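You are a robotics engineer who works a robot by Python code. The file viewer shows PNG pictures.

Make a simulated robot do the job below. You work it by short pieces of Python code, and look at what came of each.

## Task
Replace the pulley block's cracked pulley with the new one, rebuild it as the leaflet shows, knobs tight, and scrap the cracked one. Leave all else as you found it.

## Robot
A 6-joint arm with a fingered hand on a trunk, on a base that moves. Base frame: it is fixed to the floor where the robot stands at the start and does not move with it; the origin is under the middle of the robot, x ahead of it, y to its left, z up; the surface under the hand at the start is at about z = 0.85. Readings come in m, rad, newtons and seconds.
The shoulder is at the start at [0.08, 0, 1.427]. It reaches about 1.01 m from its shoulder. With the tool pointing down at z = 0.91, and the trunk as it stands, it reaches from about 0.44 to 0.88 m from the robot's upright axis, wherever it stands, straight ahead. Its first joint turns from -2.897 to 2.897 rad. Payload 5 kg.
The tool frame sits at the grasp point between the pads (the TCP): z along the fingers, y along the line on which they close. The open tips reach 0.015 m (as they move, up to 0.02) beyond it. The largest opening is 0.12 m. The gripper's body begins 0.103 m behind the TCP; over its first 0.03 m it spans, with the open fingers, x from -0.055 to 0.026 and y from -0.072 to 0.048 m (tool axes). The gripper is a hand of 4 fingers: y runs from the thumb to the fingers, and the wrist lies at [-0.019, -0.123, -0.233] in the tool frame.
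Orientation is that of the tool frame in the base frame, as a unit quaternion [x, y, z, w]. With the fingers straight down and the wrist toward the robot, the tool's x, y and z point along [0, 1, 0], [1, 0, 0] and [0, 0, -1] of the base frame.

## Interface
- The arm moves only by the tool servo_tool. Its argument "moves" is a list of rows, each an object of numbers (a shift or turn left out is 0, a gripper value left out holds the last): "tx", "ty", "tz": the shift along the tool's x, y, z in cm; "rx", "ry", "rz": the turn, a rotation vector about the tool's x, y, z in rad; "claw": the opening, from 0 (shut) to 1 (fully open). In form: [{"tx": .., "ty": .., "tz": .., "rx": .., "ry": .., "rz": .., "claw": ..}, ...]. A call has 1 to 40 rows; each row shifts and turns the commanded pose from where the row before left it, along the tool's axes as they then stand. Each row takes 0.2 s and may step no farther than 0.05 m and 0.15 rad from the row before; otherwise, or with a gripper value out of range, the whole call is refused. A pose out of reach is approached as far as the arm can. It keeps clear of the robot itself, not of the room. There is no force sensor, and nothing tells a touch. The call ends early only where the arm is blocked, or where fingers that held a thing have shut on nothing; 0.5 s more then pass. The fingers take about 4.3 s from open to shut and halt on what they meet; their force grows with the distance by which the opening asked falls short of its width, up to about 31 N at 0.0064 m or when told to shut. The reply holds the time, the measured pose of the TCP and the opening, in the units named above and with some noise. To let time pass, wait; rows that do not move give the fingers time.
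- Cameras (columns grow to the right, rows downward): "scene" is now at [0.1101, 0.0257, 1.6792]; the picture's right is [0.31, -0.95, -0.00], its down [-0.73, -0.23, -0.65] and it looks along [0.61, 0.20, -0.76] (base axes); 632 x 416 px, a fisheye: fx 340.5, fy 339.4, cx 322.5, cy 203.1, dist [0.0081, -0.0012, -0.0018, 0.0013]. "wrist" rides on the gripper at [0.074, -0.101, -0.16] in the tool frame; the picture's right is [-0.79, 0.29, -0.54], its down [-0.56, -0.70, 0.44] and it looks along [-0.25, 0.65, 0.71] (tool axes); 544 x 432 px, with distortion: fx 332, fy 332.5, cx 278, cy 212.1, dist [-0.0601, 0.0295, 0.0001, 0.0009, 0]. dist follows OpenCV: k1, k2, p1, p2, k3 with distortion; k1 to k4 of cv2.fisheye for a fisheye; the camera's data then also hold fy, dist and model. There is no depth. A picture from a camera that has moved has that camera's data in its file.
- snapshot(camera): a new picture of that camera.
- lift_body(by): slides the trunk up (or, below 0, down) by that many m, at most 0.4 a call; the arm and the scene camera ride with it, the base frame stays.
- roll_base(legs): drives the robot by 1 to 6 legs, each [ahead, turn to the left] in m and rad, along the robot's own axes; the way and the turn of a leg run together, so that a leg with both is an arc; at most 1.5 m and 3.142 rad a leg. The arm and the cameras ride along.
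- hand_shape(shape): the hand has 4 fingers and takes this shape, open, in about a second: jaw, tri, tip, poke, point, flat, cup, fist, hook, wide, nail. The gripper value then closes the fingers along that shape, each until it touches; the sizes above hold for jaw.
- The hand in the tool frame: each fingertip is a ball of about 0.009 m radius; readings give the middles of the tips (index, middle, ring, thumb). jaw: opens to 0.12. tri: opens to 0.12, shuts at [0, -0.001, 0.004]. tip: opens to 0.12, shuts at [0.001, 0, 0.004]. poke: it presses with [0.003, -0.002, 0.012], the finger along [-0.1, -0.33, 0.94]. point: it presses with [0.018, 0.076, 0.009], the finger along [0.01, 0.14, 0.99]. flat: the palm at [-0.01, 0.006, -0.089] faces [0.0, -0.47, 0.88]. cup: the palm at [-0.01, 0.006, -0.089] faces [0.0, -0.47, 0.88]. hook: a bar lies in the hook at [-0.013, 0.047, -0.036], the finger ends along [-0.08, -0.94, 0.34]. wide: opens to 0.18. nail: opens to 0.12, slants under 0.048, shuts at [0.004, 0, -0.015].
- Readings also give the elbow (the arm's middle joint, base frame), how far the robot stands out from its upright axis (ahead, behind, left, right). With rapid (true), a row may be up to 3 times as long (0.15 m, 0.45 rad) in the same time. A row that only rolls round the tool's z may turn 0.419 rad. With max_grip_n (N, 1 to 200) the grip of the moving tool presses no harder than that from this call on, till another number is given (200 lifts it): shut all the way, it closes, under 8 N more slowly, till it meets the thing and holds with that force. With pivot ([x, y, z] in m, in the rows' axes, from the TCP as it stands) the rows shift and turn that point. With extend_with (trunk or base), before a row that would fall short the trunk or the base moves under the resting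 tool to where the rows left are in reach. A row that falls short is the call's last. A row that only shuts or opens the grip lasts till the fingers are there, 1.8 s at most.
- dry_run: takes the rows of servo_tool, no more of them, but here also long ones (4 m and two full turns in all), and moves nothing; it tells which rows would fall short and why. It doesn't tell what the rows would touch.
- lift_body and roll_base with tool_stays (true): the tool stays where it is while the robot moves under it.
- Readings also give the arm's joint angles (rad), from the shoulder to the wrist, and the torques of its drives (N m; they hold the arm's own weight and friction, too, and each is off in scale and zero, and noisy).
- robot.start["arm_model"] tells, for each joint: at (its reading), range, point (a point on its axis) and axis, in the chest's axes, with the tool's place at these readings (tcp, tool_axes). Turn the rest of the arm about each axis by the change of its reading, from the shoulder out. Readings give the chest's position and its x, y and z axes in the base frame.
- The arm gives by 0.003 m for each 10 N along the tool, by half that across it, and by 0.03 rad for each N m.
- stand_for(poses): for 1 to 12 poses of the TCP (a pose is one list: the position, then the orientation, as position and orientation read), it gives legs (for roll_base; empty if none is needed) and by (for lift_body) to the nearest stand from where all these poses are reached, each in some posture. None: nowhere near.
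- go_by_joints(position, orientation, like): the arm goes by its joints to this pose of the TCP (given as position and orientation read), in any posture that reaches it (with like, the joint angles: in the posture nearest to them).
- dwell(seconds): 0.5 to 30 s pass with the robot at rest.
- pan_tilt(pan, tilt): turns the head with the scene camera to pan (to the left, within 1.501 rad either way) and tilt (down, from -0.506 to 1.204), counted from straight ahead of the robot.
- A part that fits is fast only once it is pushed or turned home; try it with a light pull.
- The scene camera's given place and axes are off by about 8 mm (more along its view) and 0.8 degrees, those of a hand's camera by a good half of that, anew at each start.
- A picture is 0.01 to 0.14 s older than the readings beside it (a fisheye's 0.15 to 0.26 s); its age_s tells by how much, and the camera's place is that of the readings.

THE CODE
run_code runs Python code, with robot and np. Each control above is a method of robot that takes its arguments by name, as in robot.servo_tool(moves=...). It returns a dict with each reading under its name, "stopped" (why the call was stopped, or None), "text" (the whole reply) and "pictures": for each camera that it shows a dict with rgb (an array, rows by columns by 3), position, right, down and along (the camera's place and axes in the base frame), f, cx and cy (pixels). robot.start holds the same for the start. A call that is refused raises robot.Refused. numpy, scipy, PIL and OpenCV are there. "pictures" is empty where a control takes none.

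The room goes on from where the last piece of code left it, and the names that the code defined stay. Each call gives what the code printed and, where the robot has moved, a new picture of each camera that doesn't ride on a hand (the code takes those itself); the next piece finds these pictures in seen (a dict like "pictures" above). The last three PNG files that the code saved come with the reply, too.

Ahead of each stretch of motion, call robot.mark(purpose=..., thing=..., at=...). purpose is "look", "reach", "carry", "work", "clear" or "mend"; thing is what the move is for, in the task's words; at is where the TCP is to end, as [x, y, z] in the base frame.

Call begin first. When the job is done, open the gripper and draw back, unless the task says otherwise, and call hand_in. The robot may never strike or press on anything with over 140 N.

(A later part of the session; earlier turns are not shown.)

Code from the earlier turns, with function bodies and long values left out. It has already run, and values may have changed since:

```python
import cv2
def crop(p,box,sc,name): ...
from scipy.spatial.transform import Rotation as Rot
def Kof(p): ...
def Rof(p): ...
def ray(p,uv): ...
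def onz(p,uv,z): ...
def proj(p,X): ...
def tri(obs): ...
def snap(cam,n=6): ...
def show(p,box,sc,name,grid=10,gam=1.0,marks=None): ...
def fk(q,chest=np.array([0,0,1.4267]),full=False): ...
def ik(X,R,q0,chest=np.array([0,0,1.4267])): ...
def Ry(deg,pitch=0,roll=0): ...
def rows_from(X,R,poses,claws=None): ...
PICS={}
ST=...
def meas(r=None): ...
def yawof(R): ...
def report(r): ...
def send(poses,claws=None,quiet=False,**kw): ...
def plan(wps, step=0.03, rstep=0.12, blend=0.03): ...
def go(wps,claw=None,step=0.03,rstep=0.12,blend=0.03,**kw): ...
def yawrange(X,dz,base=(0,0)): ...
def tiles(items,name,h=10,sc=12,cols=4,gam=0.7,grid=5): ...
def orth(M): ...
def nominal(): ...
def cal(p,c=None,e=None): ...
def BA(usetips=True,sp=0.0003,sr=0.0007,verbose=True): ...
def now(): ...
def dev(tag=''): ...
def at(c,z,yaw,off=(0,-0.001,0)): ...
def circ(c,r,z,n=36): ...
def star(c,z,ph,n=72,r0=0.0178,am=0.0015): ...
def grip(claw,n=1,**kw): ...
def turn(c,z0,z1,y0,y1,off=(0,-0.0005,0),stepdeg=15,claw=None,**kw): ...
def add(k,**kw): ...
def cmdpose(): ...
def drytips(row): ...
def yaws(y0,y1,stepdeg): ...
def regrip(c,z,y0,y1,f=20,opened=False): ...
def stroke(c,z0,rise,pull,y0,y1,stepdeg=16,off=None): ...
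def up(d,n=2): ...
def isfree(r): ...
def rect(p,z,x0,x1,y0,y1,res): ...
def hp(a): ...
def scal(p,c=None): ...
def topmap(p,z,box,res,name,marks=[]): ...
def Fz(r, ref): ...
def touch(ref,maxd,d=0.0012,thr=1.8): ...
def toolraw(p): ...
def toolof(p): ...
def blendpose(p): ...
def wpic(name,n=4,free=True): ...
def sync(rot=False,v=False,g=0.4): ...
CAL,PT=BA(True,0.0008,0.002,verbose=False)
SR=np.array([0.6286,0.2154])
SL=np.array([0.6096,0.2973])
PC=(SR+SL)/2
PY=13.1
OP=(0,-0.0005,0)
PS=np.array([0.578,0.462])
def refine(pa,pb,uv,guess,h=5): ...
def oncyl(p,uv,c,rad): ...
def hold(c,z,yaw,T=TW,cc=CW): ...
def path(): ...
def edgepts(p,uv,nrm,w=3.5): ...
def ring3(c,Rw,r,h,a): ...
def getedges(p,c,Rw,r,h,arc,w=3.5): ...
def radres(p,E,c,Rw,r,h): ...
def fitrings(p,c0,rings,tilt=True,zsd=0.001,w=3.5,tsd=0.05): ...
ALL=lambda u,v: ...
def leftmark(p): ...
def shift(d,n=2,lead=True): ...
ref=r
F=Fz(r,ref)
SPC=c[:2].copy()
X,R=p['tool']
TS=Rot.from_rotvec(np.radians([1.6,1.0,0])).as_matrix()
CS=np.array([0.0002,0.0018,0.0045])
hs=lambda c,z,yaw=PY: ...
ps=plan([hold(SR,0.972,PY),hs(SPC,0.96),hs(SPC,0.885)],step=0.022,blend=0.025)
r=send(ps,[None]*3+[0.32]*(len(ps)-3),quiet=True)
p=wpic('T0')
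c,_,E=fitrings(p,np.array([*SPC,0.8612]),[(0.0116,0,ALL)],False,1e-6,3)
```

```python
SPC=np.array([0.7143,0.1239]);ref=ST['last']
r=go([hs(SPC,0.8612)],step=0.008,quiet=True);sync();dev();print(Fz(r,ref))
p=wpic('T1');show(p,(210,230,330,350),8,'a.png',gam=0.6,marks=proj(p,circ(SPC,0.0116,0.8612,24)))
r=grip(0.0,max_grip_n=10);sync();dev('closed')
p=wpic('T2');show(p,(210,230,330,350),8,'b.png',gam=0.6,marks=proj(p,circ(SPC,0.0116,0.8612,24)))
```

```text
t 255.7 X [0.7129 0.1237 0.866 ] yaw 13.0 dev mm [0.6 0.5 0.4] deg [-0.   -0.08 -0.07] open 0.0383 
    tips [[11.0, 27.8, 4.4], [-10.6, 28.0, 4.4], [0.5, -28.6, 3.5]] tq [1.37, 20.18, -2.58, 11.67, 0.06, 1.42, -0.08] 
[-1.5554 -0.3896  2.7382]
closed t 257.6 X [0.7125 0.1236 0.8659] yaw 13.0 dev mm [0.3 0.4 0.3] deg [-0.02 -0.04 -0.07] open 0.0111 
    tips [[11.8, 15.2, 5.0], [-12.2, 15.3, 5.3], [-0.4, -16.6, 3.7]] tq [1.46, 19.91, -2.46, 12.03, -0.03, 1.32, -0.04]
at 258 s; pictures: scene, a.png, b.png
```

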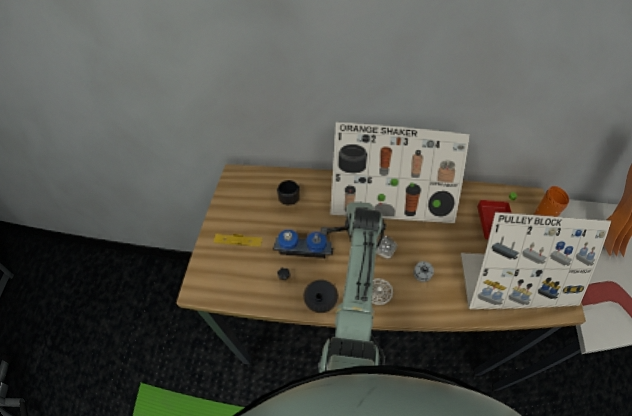

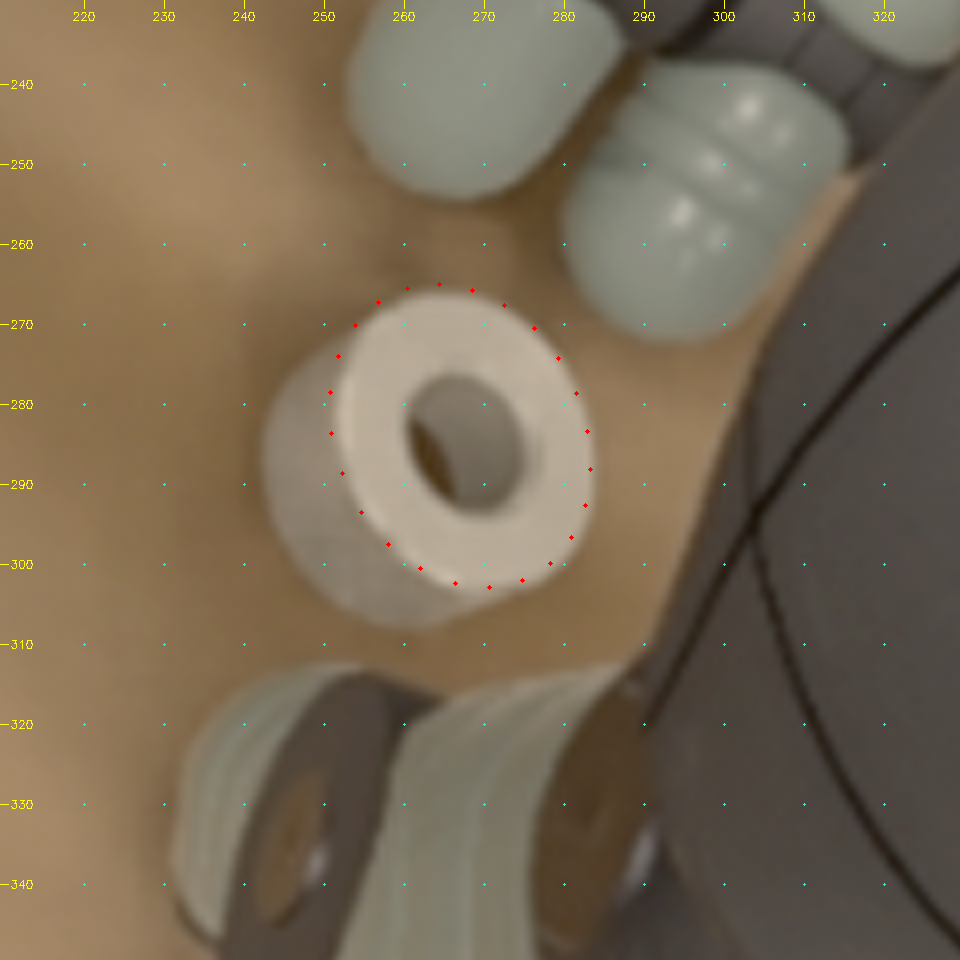

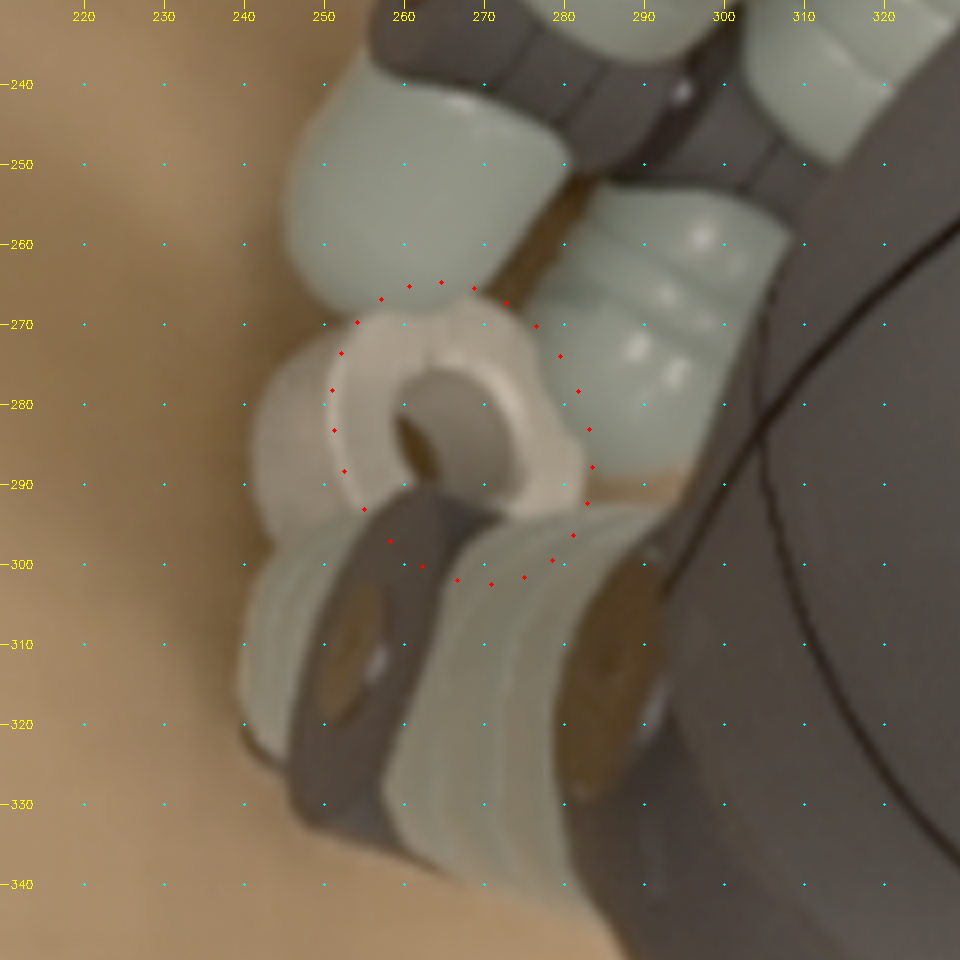

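```python
robot.mark(purpose='carry',thing='upper spacer onto the stud',at=[*SR,0.928])
r=up(0.02,3);dev()
p=wpic('T3');show(p,(210,230,330,350),8,'a.png',gam=0.6)
u=refine(PICS['T2'],p,(266,282),(266,282),8);print(u)
if not r['stopped'] and np.linalg.norm(u-[266,282])<1.5 and r['opening']>0.009:
    r=go([hs(SPC,0.975),hs(SR,0.975),hs(SR,0.955)],step=0.02,blend=0.02,quiet=True);sync(True);dev()
    p=wpic('T4');show(p,(210,230,330,350),8,'b.png',gam=0.6,marks=proj(p,np.r_[circ(SR,0.0116,0.955,24),circ(SR,0.0128,0.9114,24)]))
    print(refine(PICS['T2'],p,(266,282),(266,282),8));leftmark(p)
```

```text
t 258.6 X [0.7127 0.1234 0.8854] yaw 13.1 dev mm [ 0.6  0.  -0.1] deg [-0.08 -0.1   0.02] open 0.0108 
    tips [[11.8, 15.2, 5.0], [-11.5, 14.9, 4.8], [-0.4, -16.6, 3.7]] tq [1.3, 20.66, -2.76, 12.47, 0.01, 1.31, -0.04] 
[266.0074 281.8331]
 t 261.5 X [0.627  0.2139 0.9607] yaw 13.1 dev mm [ 0.4 -0.9  1.3] deg [-0.11 -0.01  0.01] open 0.0104 
    tips [[10.9, 14.9, 4.5], [-11.5, 14.9, 4.8], [-0.4, -16.6, 3.7]] tq [1.69, 17.54, -2.62, 12.11, -0.15, 1.5, -0.02] 
[266.2062 281.9879]
 fit [0.6094 0.2966 0.923 ] tilt [ 0. -0.] res [(np.float64(0.05), np.float64(0.2))]
 fit [0.6089 0.2965 0.9107] tilt [-0.  0.] res [(np.float64(-0.03), np.float64(0.23))]
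at 262 s; pictures: scene, a.png, b.png
```

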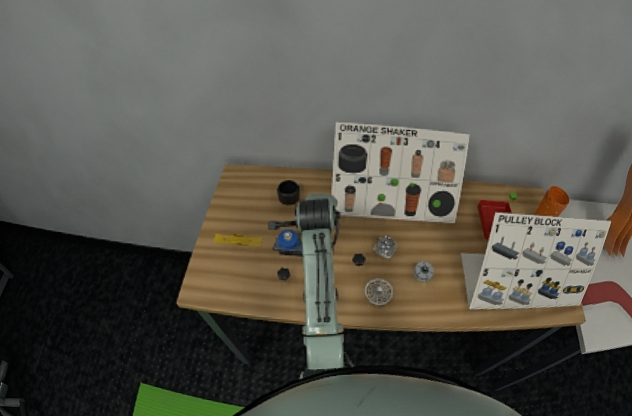

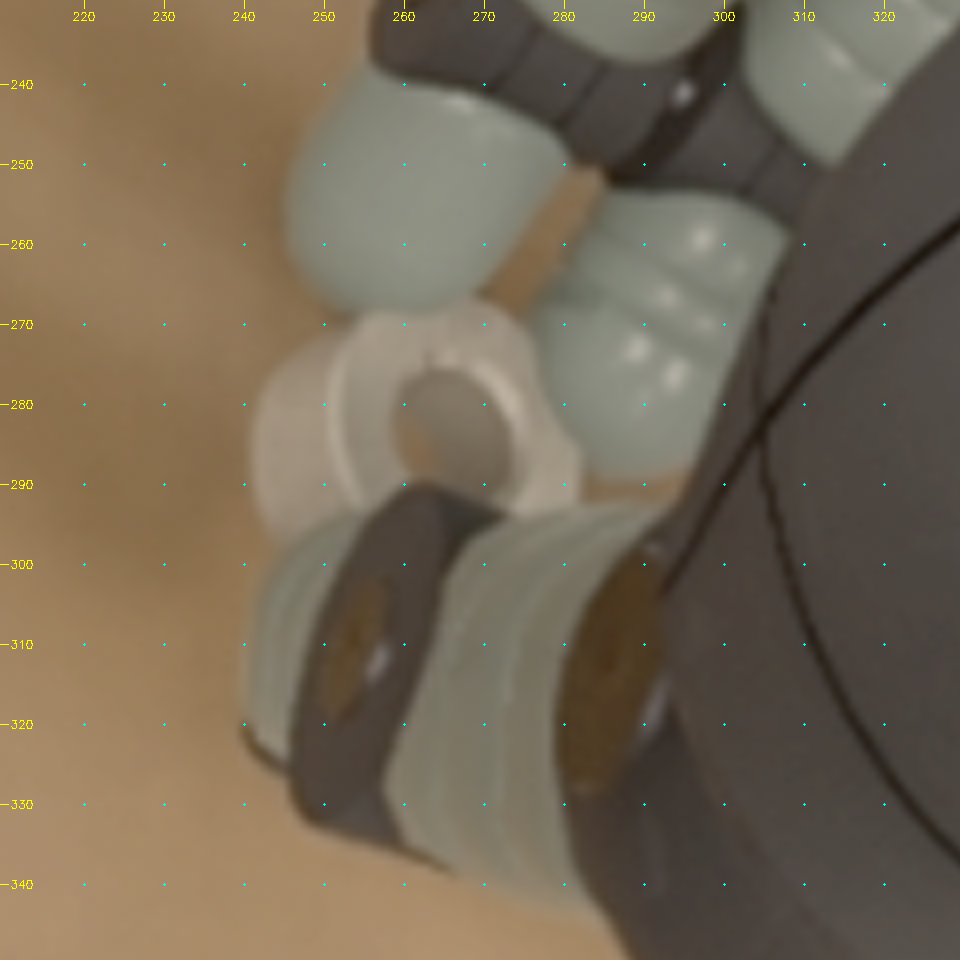

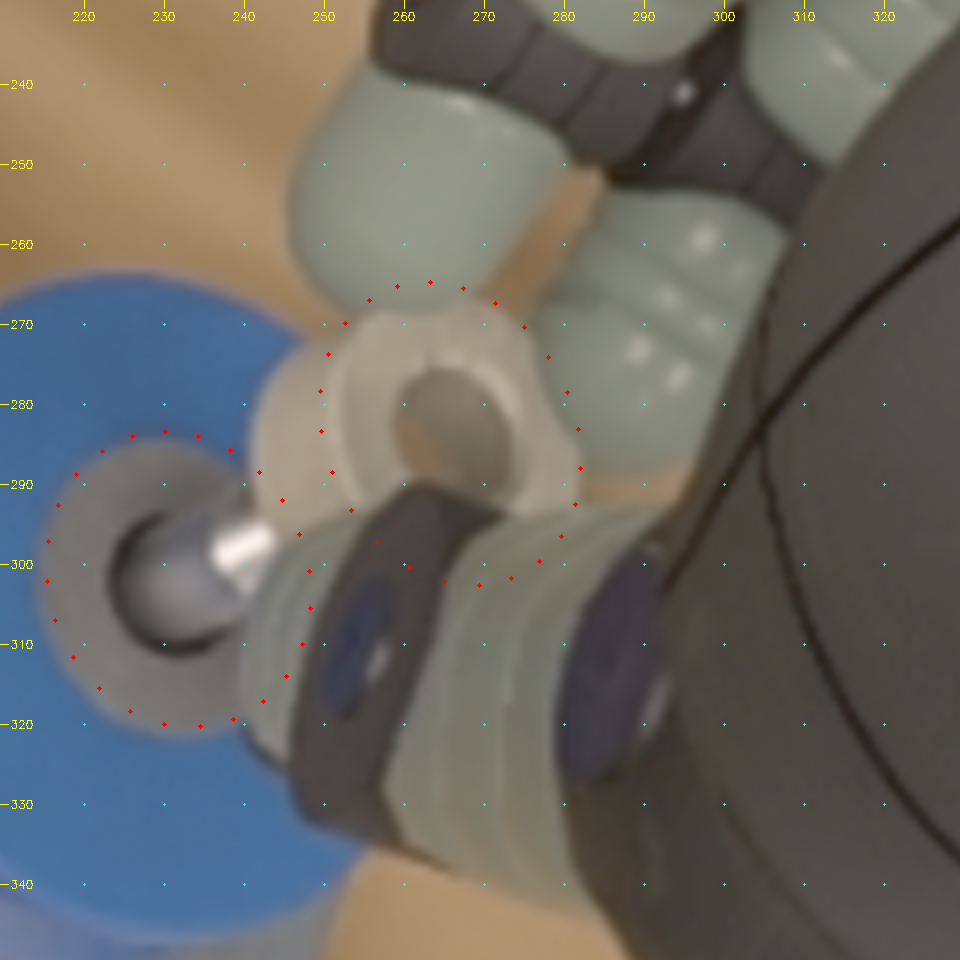

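```python
p2=cal(PICS['T2']);c=onz(p2,(266.6,284.0),0.8612);X,R=p2['tool'];ct=R.T@(c-X);print(ct)
X,R=p['tool'];cs=X+R@ct;print('spacer',cs)
st=onz(p,(232,302.3),0.9114);print('stud',st)
tgt=(st[:2]+SR+[0,-0.0007])/2;d=tgt-cs[:2];print(d)
ref=ST['last']
r=shift([d[0],d[1],-0.010],5);F=Fz(r,ref);dev();print(F)
p=wpic('T5');show(p,(210,230,330,350),8,'a.png',gam=0.6);u=refine(PICS['T4'],p,(248,280),(248,280),8);print(u)
```

```text
[0.0004 0.0012 0.0046]
spacer [0.6281 0.2151 0.9554]
stud [0.628  0.2152 0.9114]
[ 0.0002 -0.0001]
 t 262.9 X [0.6258 0.2137 0.9499] yaw 13.0 dev mm [-0.9 -0.9  0.6] deg [-0.08 -0.1  -0.08] open 0.01 
    tips [[10.9, 14.9, 4.5], [-12.0, 14.8, 4.5], [-0.4, -16.6, 3.7]] tq [1.61, 17.19, -2.54, 12.46, -0.31, 1.53, 0.0] 
[ 0.5213  0.5608 -0.7389]
[248.0041 280.8689]
at 263 s; pictures: scene, a.png
```

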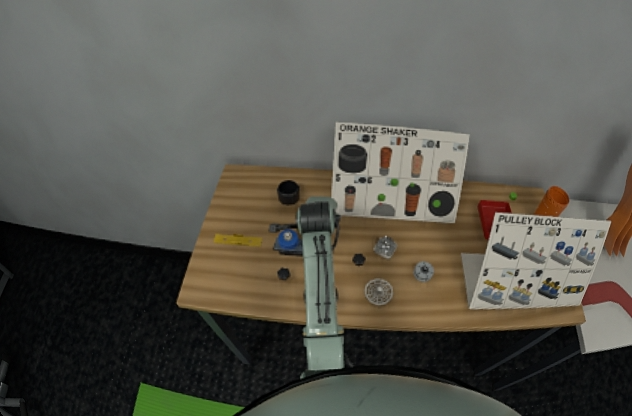

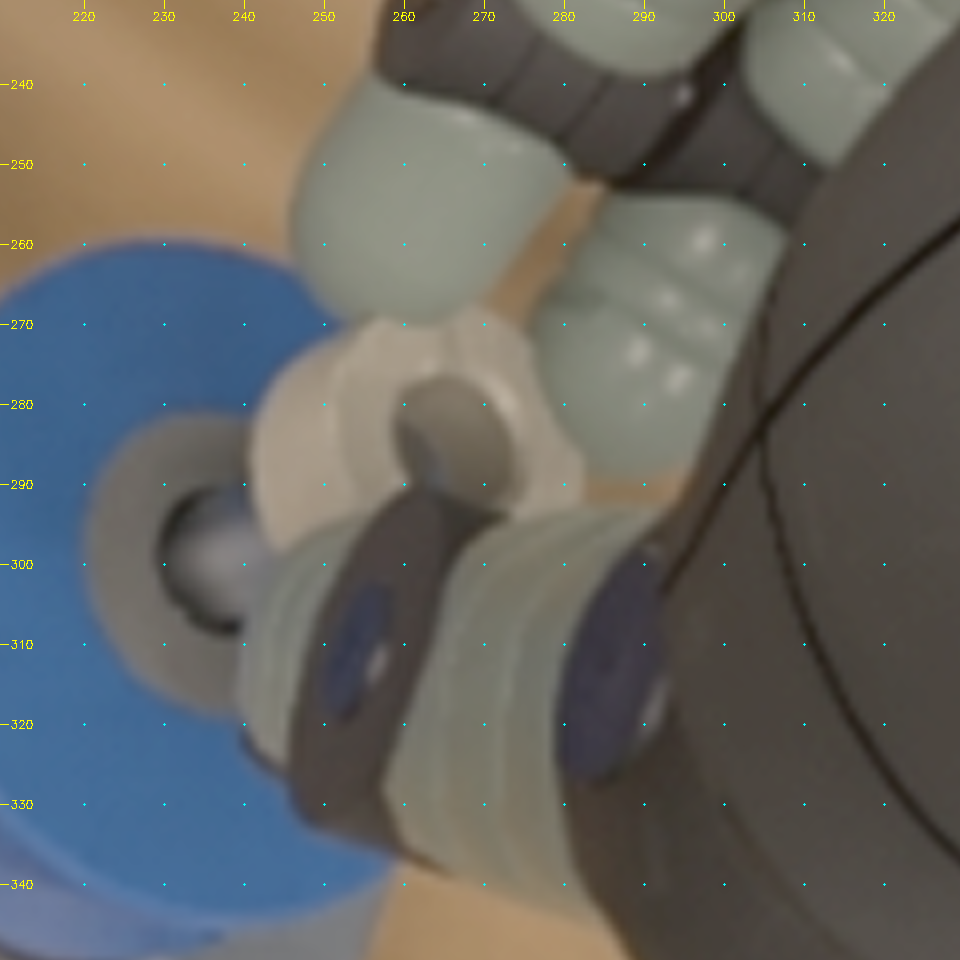

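```python
r=shift([-0.0002,-0.0002,-0.008],3);F=Fz(r,ref);print(F)
if F[2]<3 and not r['stopped']:
    r=shift([0,0,0.9283-ST['X'][2]],4);F=Fz(r,ref);dev();print(F)
p=wpic('T6');show(p,(210,230,330,350),8,'a.png',gam=0.6,marks=proj(p,np.r_[circ(SR,0.0116,0.923,24),[[*SR,0.9365]]]))
```

```text
[ 3.7289  2.2663 -1.3961]
 t 265.1 X [0.6274 0.2137 0.9286] yaw 13.2 dev mm [ 0.9 -0.6  0.2] deg [-0.11 -0.08  0.06] open 0.0106 
    tips [[11.5, 14.5, 4.7], [-10.8, 15.5, 5.1], [-0.4, -16.6, 3.7]] tq [2.25, 15.09, -2.62, 11.88, -0.5, 0.86, -0.17] 
[ 3.1298  2.5654 -0.5911]
at 265 s; pictures: scene, a.png
```

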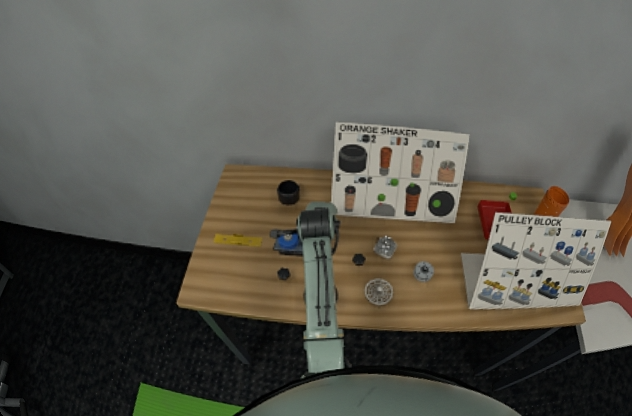

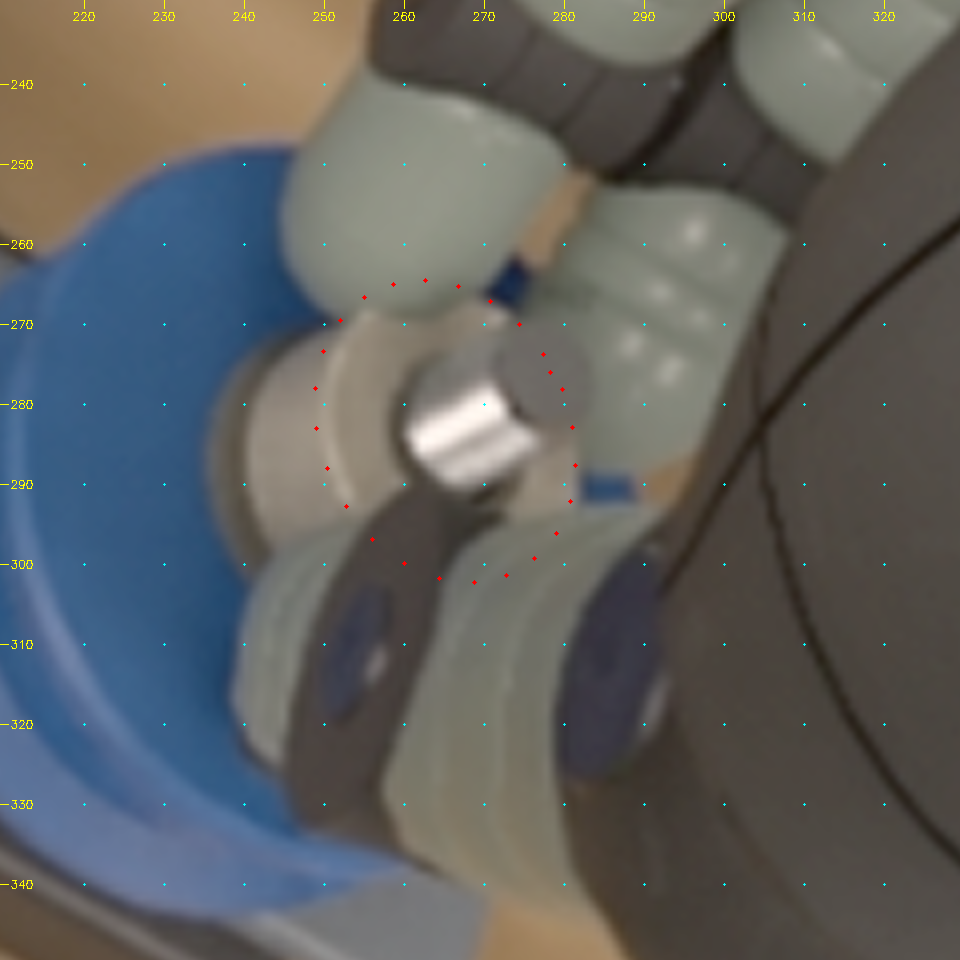

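```python
robot.mark(purpose='clear',thing='upper spacer',at=[*SR,0.96])
grip(0.38);sync()
def gor(wps,**kw):
    r=go(wps,quiet=True,**kw);sync(True)
    if r['stopped'] and 'left the tool' in r['stopped'] and ST['claw']>0.2: r=go(wps,quiet=True,**kw);sync(True)
    return r
gor([at(SR,0.96,PY,OP)],step=0.015)
p=wpic('T7');show(p,(60,180,300,370),4.2,'a.png',gam=0.6,marks=proj(p,np.r_[circ(SR,0.0116,0.923,24),circ(SR,0.0288,0.9107),[[*SR,0.9365]],circ(SL,0.0116,0.923,24),circ(SL,0.0288,0.9107)]))
robot.mark(purpose='reach',thing='top plate',at=[*PS,0.8655])
gor([at(SR,0.985,PY,OP),at(PS,0.975,PY,OP),at(PS,0.89,PY,OP)],step=0.03,blend=0.025);dev()
p=wpic('Q0');show(p,(100,180,330,400),4.5,'b.png',gam=0.6)
```

```text
t 271.2 X [0.5781 0.4616 0.8909] yaw 13.0 dev mm [-0.4 -0.4  0.9] deg [-0.06 -0.16 -0.13] open 0.0458 
    tips [[11.1, 31.5, 4.1], [-12.0, 30.6, 4.6], [0.2, -33.2, 2.9]] tq [1.28, 23.29, -2.44, 12.43, -0.85, 1.15, -0.04]
at 271 s; pictures: scene, a.png, b.png
```

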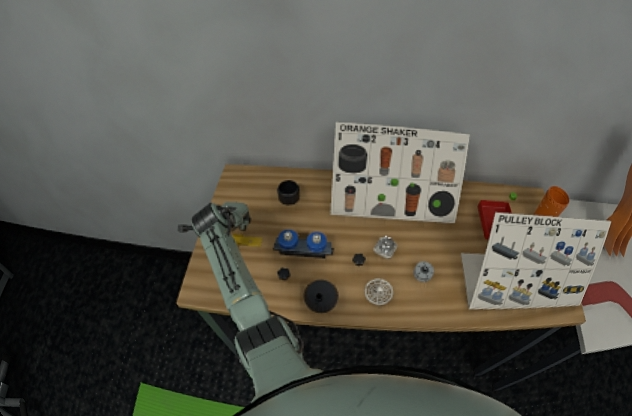

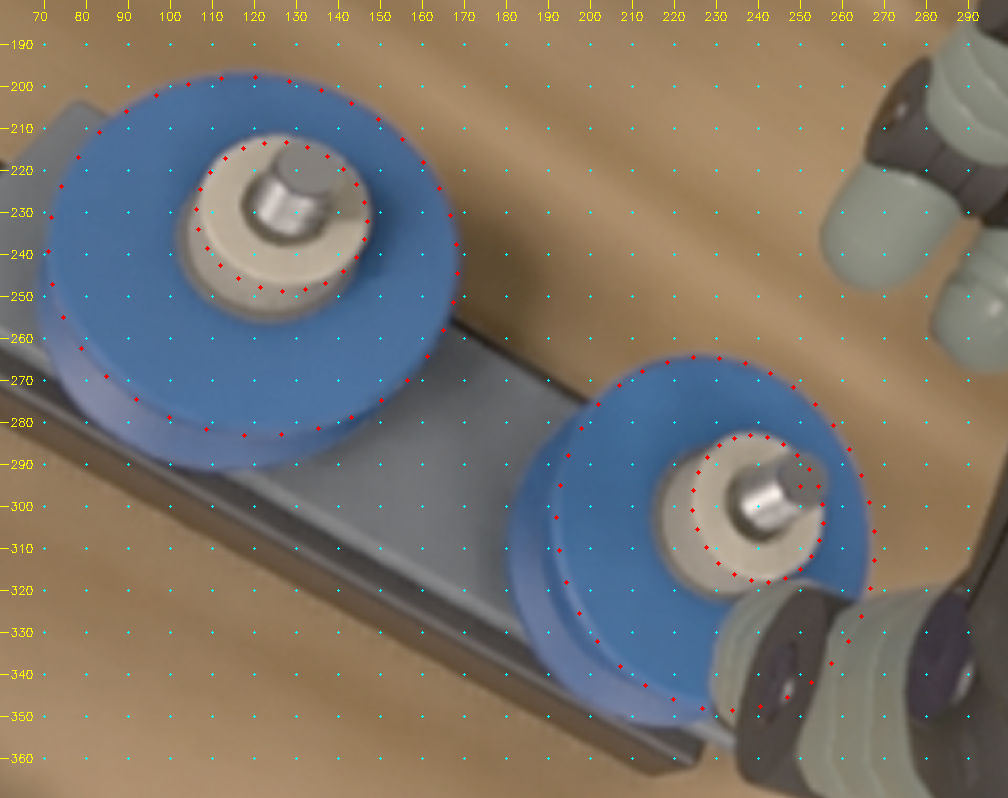

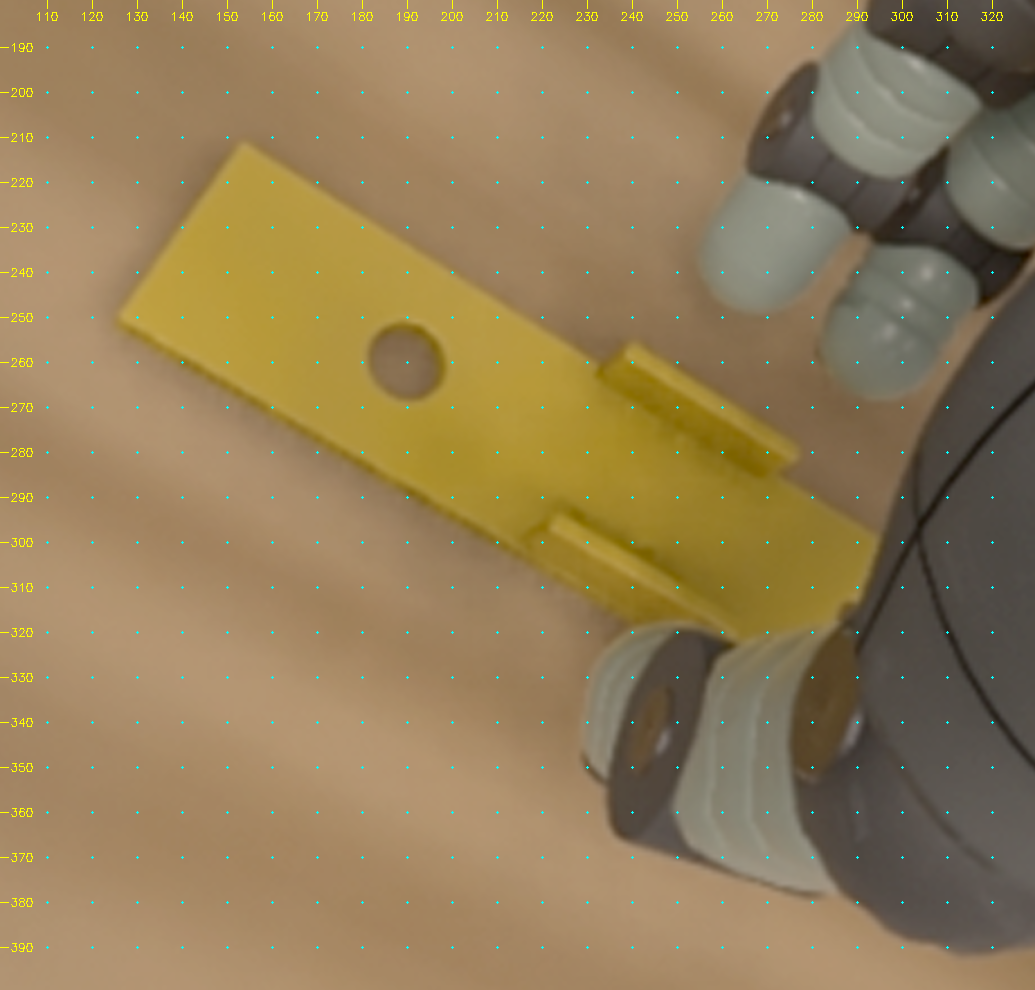

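```python
print([onz(p,uv,0.8527) for uv in [(189.7,259.8),(153.6,210.7),(125.4,249.8)]], PS+(SL-PC))
ref=ST['last'];r=go([at(PS,0.8648,PY,OP)],step=0.008,quiet=True);sync();dev();print(Fz(r,ref))
p=wpic('Q1');show(p,(130,180,360,400),4.5,'a.png',gam=0.6)
r=grip(0.0,max_grip_n=15);sync();dev('closed')
p=wpic('Q2');show(p,(130,180,360,400),4.5,'b.png',gam=0.6)
robot.mark(purpose='carry',thing='top plate onto the studs',at=[*PC,0.938])
if 0.023<r['opening']<0.03:
    r=up(0.02,3);dev();p=wpic('Q3');show(p,(130,180,360,400),4.5,'c.png',gam=0.6)
```

```text
[array([0.5733, 0.5045, 0.8527]), array([0.5806, 0.5435, 0.8527]), array([0.5491, 0.5357, 0.8527])] [0.5685 0.503 ]
 t 272.6 X [0.5774 0.4616 0.8649] yaw 13.0 dev mm [-1.1 -0.4  0. ] deg [-0.08 -0.05 -0.11] open 0.0459 
    tips [[11.1, 31.5, 4.1], [-12.0, 30.6, 4.6], [0.2, -33.2, 2.9]] tq [1.3, 24.22, -2.36, 11.95, -0.91, 1.17, -0.04] 
[-0.9567 -0.523   0.8145]
closed t 274.5 X [0.5777 0.4619 0.8648] yaw 13.0 dev mm [-0.7 -0.1 -0.1] deg [-0.08 -0.08 -0.12] open 0.0303 
    tips [[10.9, 26.1, 3.7], [-10.7, 25.6, 4.7], [0.2, -19.8, 2.6]] tq [1.46, 23.76, -2.48, 12.18, -0.87, 1.04, -0.02]
at 274 s; pictures: scene, a.png, b.png
```

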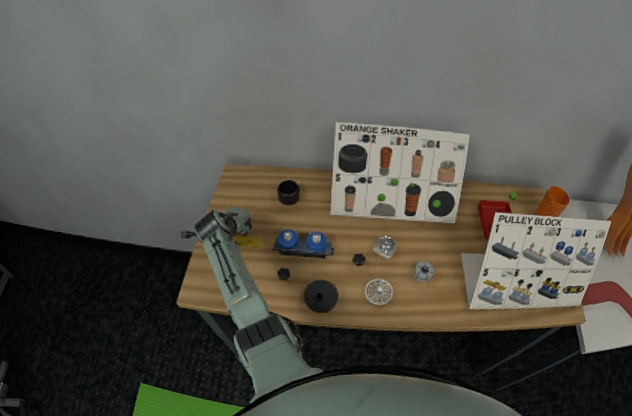

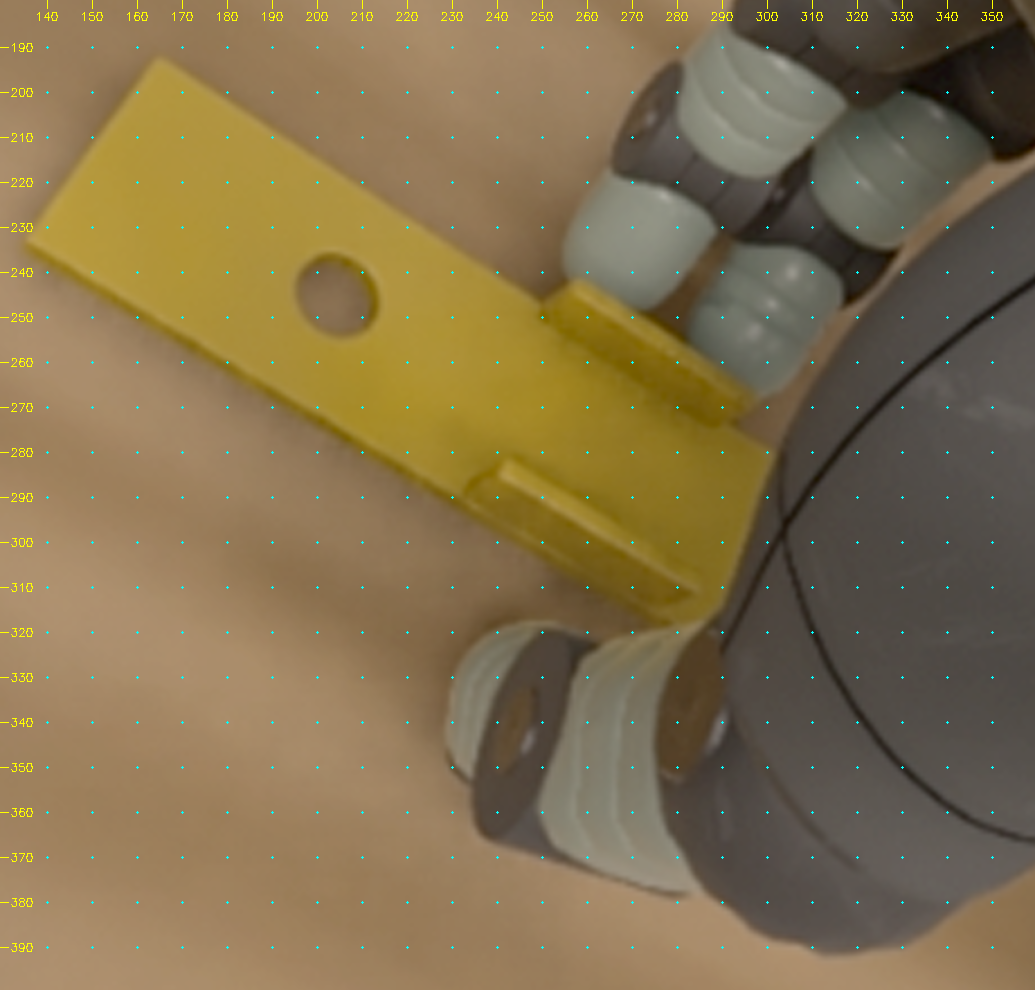

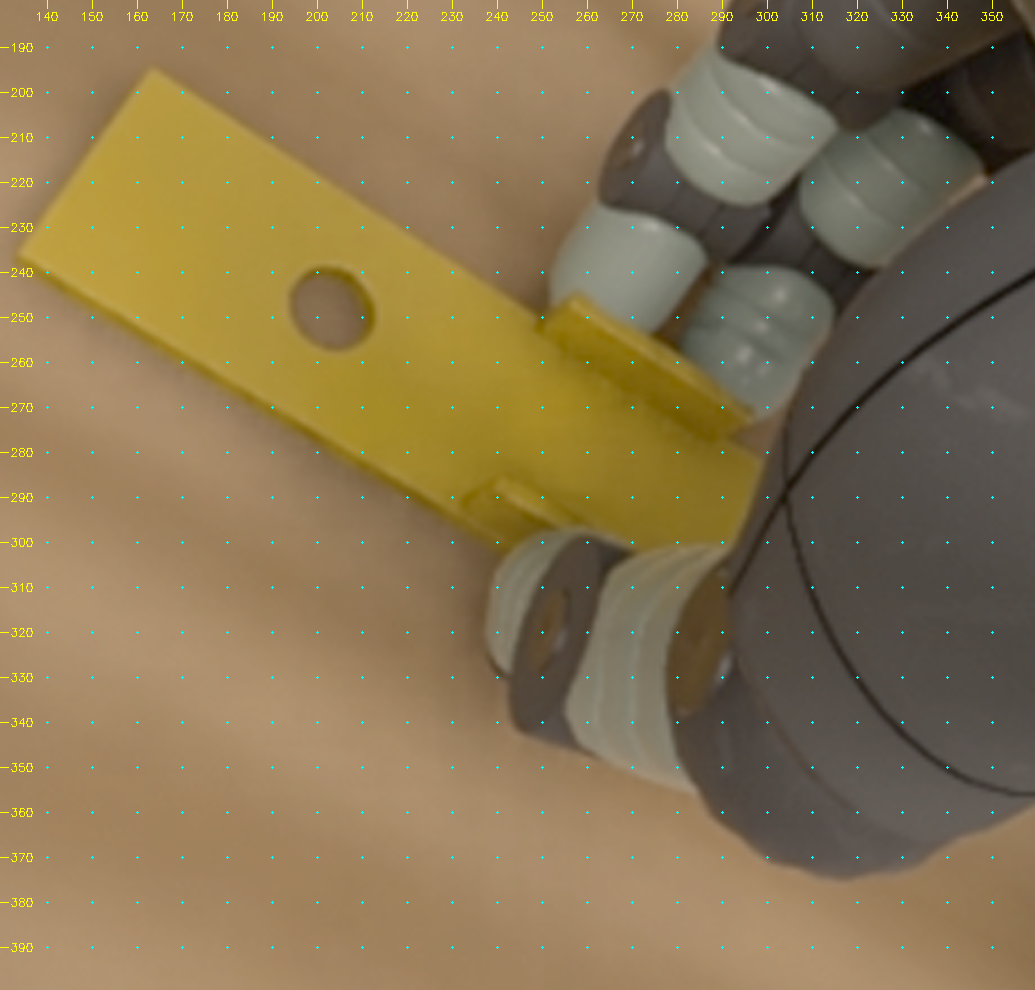

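```python
r=up(0.03,3);dev();p=wpic('Q3')
def lineedge(p,a,b,w=3,n=25):
    a=np.array(a,float);b=np.array(b,float);uv=a+np.linspace(0,1,n)[:,None]*(b-a);t=(b-a)/np.linalg.norm(b-a)
    return edgepts(p,uv,np.tile([t[1],-t[0]],(n,1)),w)[0]
def ontool(p,uv,zt):
    X,R=p['tool'];o=R.T@(p['position']-X);d=np.atleast_2d(ray(p,uv))@R;return o+d*((zt-o[2])/d[:,2])[:,None]
def platepose(p,zt,du=(0,0)):
    du=np.array(du);E=lineedge(p,np.array((167,199.3))+du,np.array((243,249.6))+du)
    q=ontool(p,E,zt);k,b=np.polyfit(q[:,0],q[:,1],1)
    X,R=p['tool'];h=ontool(p,np.array((201.6,250.9))+du,zt)[0];c=X+R@h
    for it in range(2):
        E2=getedges(p,c,np.eye(3),0.0054,0,ALL,2);cc=cv2.fitEllipse(E2.astype(np.float32))[0];h=ontool(p,cc,zt)[0];c=X+R@h
    print('angle in tool',np.degrees(np.arctan(k)).round(2),'edge y',(b*1000).round(2),'hole',(h*1000).round(2),np.round(cc,1))
    return h,np.degrees(np.arctan(k)),np.r_[E,E2]
h0,a0,_=platepose(cal(PICS['P3']),0.0105);platepose(cal(PICS['P4']),0.0105);platepose(cal(PICS['P5']),0.0105)
platepose(cal(PICS['Q2']),0.0112,(1.8,-3));h1,a1,E=platepose(p,0.0112,(1.8,-3))
show(p,(130,180,360,400),4.5,'c.png',gam=0.6,marks=E)
```

```text
t 275.5 X [0.5777 0.4605 0.8948] yaw 13.0 dev mm [-0.6 -1.3 -0.1] deg [-0.03 -0.04 -0.1 ] open 0.0299 
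    tips [[10.9, 26.1, 3.7], [-10.7, 25.6, 4.7], [0.2, -19.8, 2.6]] tq [1.92, 25.35, -2.65, 12.81, -0.85, 1.42, -0.03] 
angle in tool 0.76 edge y 15.29 hole [43.65 -0.79 10.5 ] [200.2 251.4]
angle in tool 0.71 edge y 15.51 hole [43.13 -0.08 10.5 ] [201.5 250.9]
angle in tool 0.62 edge y 15.46 hole [43.1  -0.22 10.5 ] [201.5 251.1]
angle in tool -0.82 edge y 19.12 hole [42.93  2.4  11.2 ] [203.3 248.2]
angle in tool -0.78 edge y 18.94 hole [43.26  1.82 11.2 ] [202.3 248.7]
at 276 s; pictures: scene, c.png
```

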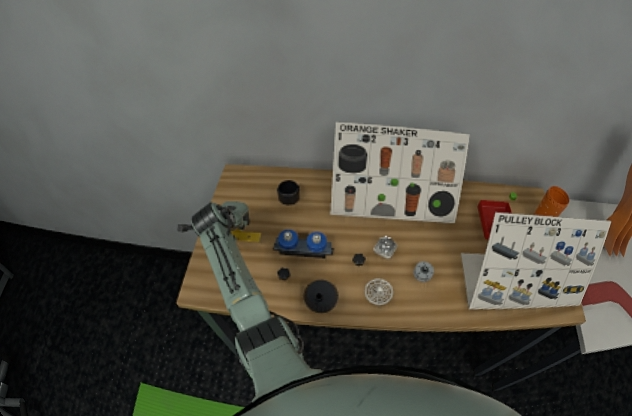

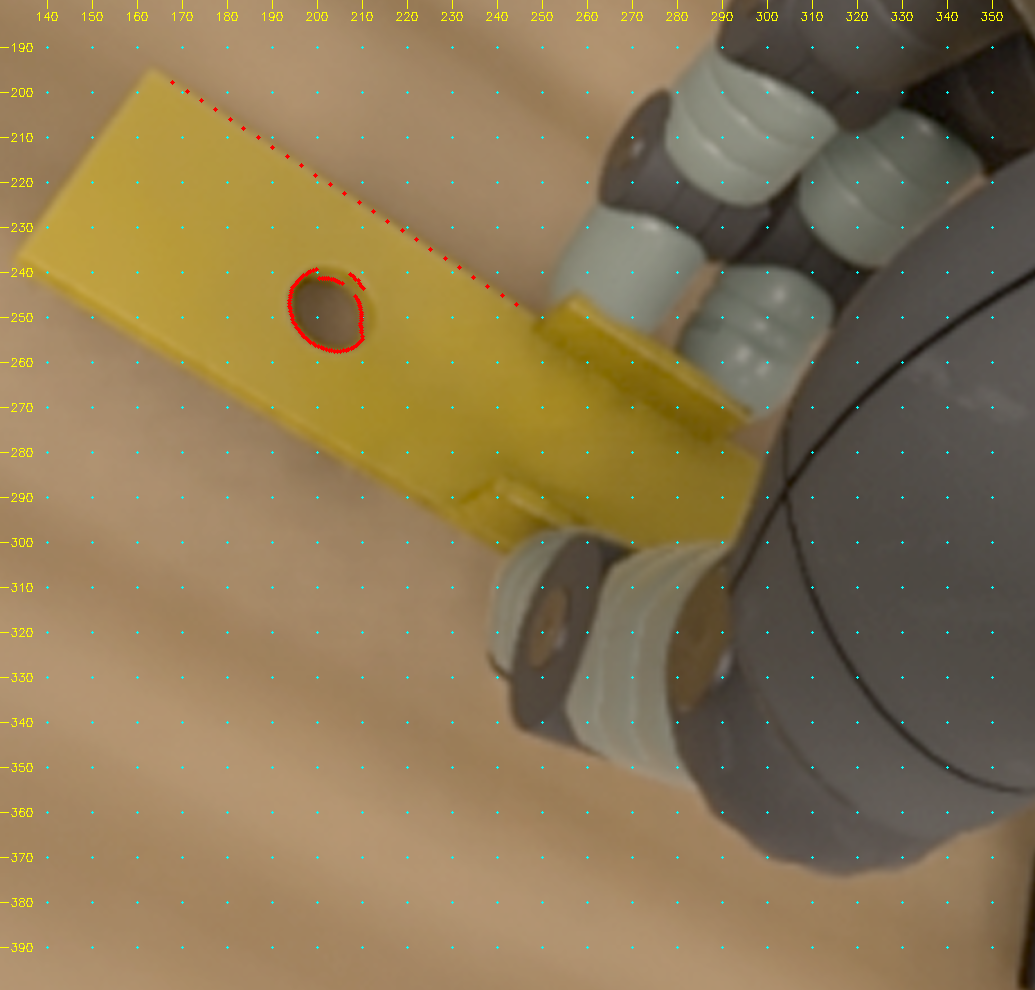

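```python
HT=np.array([0.0430,0.0024,0.0]);YQ=12.3
hq=lambda z:at(SL,z,YQ,HT)
r=go([(np.r_[ST['X'][:2],0.98],ST['R']),hq(0.98),hq(0.955)],step=0.022,blend=0.02,quiet=True);sync(True);dev()
p=wpic('Q4');show(p,(130,180,360,400),4.5,'a.png',gam=0.6,marks=proj(p,[[*SL,0.9365]]))
def wang(p,a,b,z):
    q=onz(p,lineedge(p,a,b),z);k,c=np.polyfit(q[:,1]-0.2563,q[:,0],1);return round(90+np.degrees(np.arctan(-k)),2),round(c,4)
print('P0 plate',wang(cal(PICS['P0']),(154,219.3),(226,266),0.9262))
print('P3 plate',wang(cal(PICS['P3']),(167,199.3),(243,249.6),cal(PICS['P3'])['tool'][0][2]-0.0105))
print('Q4 plate',wang(p,(168,197.8),(244,247),p['tool'][0][2]-0.0112))
for k in ['P0','P3','Q4']:
    q=cal(PICS[k]);u0,v0=proj(q,[*SL,0.9107]);print(k,q['tool'][0])
    fitrings(q,np.array([*SL,0.8871]),[(0.0288,0,lambda u,v:(v>v0+15 and u<u0-2))],False,1e-6,2.5)
    if k!='P0': fitrings(q,np.array([*SL,0.9114]),[(0.0129,0,lambda u,v:(v-v0)-0.65*(u-u0)>14)],False,1e-6,2)
platepose(p,0.0112,(1.8,-3));
```

```text
t 279.1 X [0.6161 0.2544 0.9545] yaw 12.3 dev mm [-0.2 -0.2 -0.5] deg [-0.22 -0.11 -0.04] open 0.0299 
    tips [[10.9, 26.1, 3.7], [-10.7, 25.6, 4.7], [0.2, -19.8, 2.6]] tq [1.34, 18.81, -2.59, 13.47, -0.35, 1.6, -0.04] 
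P0 plate (np.float64(102.94), np.float64(0.6349))
P3 plate (np.float64(102.2), np.float64(0.6359))
Q4 plate (np.float64(103.03), np.float64(0.635))
P0 [0.6204 0.256  0.9622]
 fit [0.6093 0.2968 0.8871] tilt [-0.  0.] res [(np.float64(0.04), np.float64(0.25))]
P3 [0.6202 0.2563 0.9531]
 fit [0.609  0.2971 0.8871] tilt [-0.  0.] res [(np.float64(-0.04), np.float64(0.3))]
 fit [0.6106 0.298  0.9114] tilt [ 0. -0.] res [(np.float64(0.01), np.float64(0.17))]
Q4 [0.6161 0.2544 0.955 ]
 fit [0.61   0.2965 0.8871] tilt [0. 0.] res [(np.float64(-0.03), np.float64(0.26))]
 fit [0.6109 0.2984 0.9114] tilt [-0.  0.] res [(np.float64(0.06), np.float64(0.42))]
angle in tool -0.66 edge y 18.85 hole [43.42  1.53 11.2 ] [201.9 248.9]
at 279 s; pictures: scene, a.png
```

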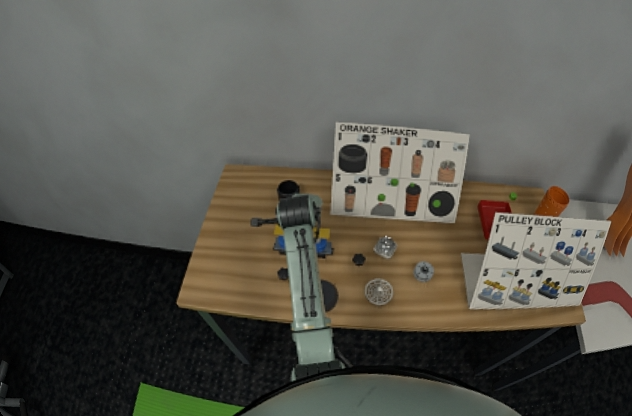

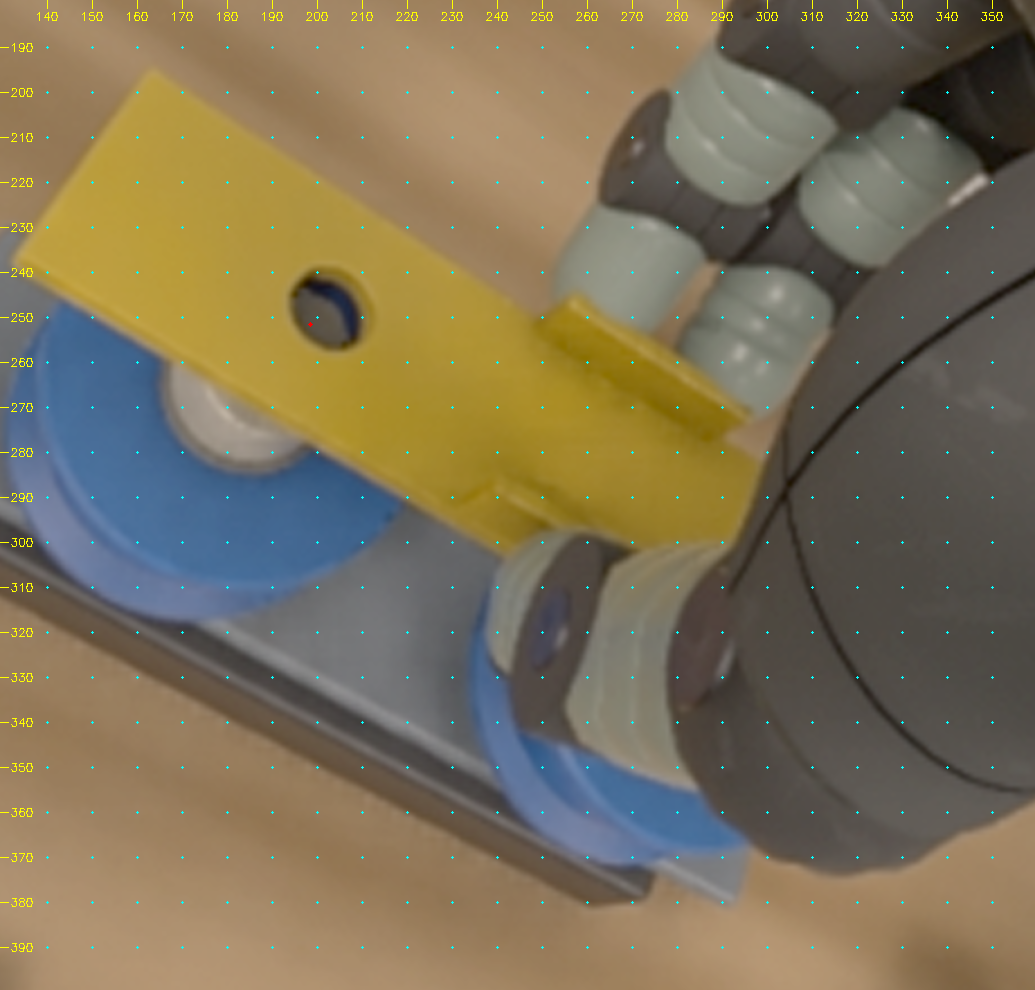

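```python
ref=ST['last']
r=shift([0.0006,-0.0002,-0.008],4);F=Fz(r,ref);dev();print(F)
p=wpic('Q5');show(p,(130,180,360,400),4.5,'a.png',gam=0.6,marks=proj(p,[[*SL,0.9365]]))
u=refine(PICS['Q4'],p,(164,196),(164,196),6);print(u)
if F[2]<2.5 and np.linalg.norm(u-[164,196])<1.5 and not r['stopped']:
    r=shift([0,0,0.9372-ST['X'][2]],4);F=Fz(r,ref);dev();print(F)
    p=wpic('Q6');show(p,(130,180,360,400),4.5,'b.png',gam=0.6,marks=proj(p,[[*SL,0.9365],PT['pFL'],PT['pNL']]))
```

```text
t 280.4 X [0.6167 0.2544 0.9451] yaw 12.4 dev mm [-0.3  0.1 -1.8] deg [-0.07 -0.16  0.05] open 0.0301 
    tips [[10.9, 26.1, 3.7], [-11.4, 25.9, 4.1], [1.2, -19.9, 2.5]] tq [1.1, 19.89, -2.56, 12.94, -0.46, 1.68, 0.02] 
[-1.829  -0.6803  1.2892]
[165.579  195.7326]
at 280 s; pictures: scene, a.png
```

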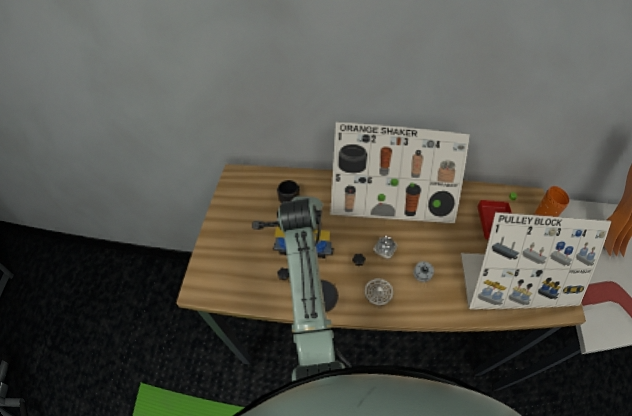

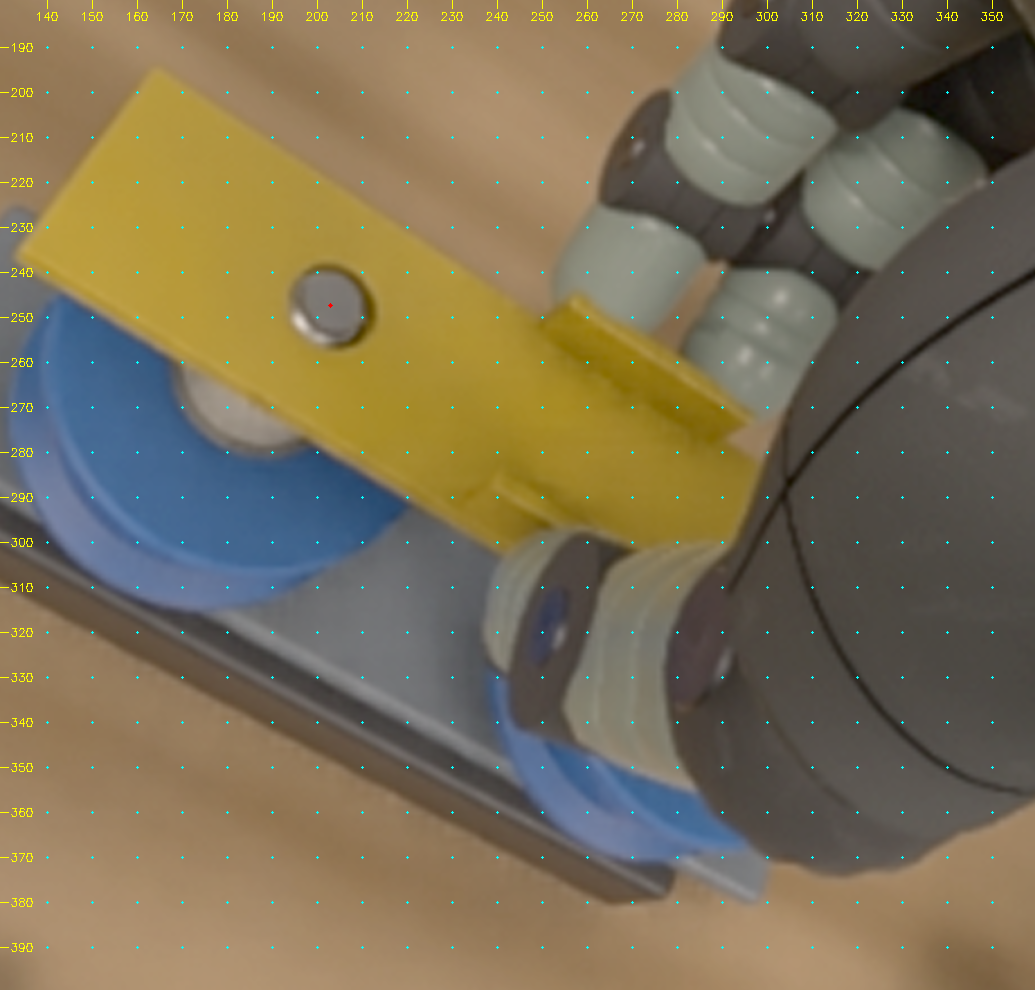

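```python
r=shift([0.0,-0.0005,-0.004],2);F=Fz(r,ref);print(F)
if F[2]<3:
    r=shift([0,0,0.937-ST['X'][2]],3);F=Fz(r,ref);dev();print(F)
p=wpic('Q6');show(p,(130,180,360,400),4.5,'b.png',gam=0.6,marks=proj(p,[[*SL,0.9365],PT['pFL'],PT['pNL']]))
```

```text
[-1.2314 -0.1855  0.8168]
 t 281.9 X [0.6186 0.2544 0.9381] yaw 12.3 dev mm [1.6 0.8 1.2] deg [-0.09 -0.31  0.03] open 0.0301 
    tips [[10.9, 26.1, 3.7], [-11.4, 25.9, 4.1], [1.2, -19.9, 2.5]] tq [1.66, 18.9, -2.44, 12.86, -0.4, 1.61, 0.03] 
[-1.3644 -0.3232  1.6365]
at 282 s; pictures: scene, b.png
```

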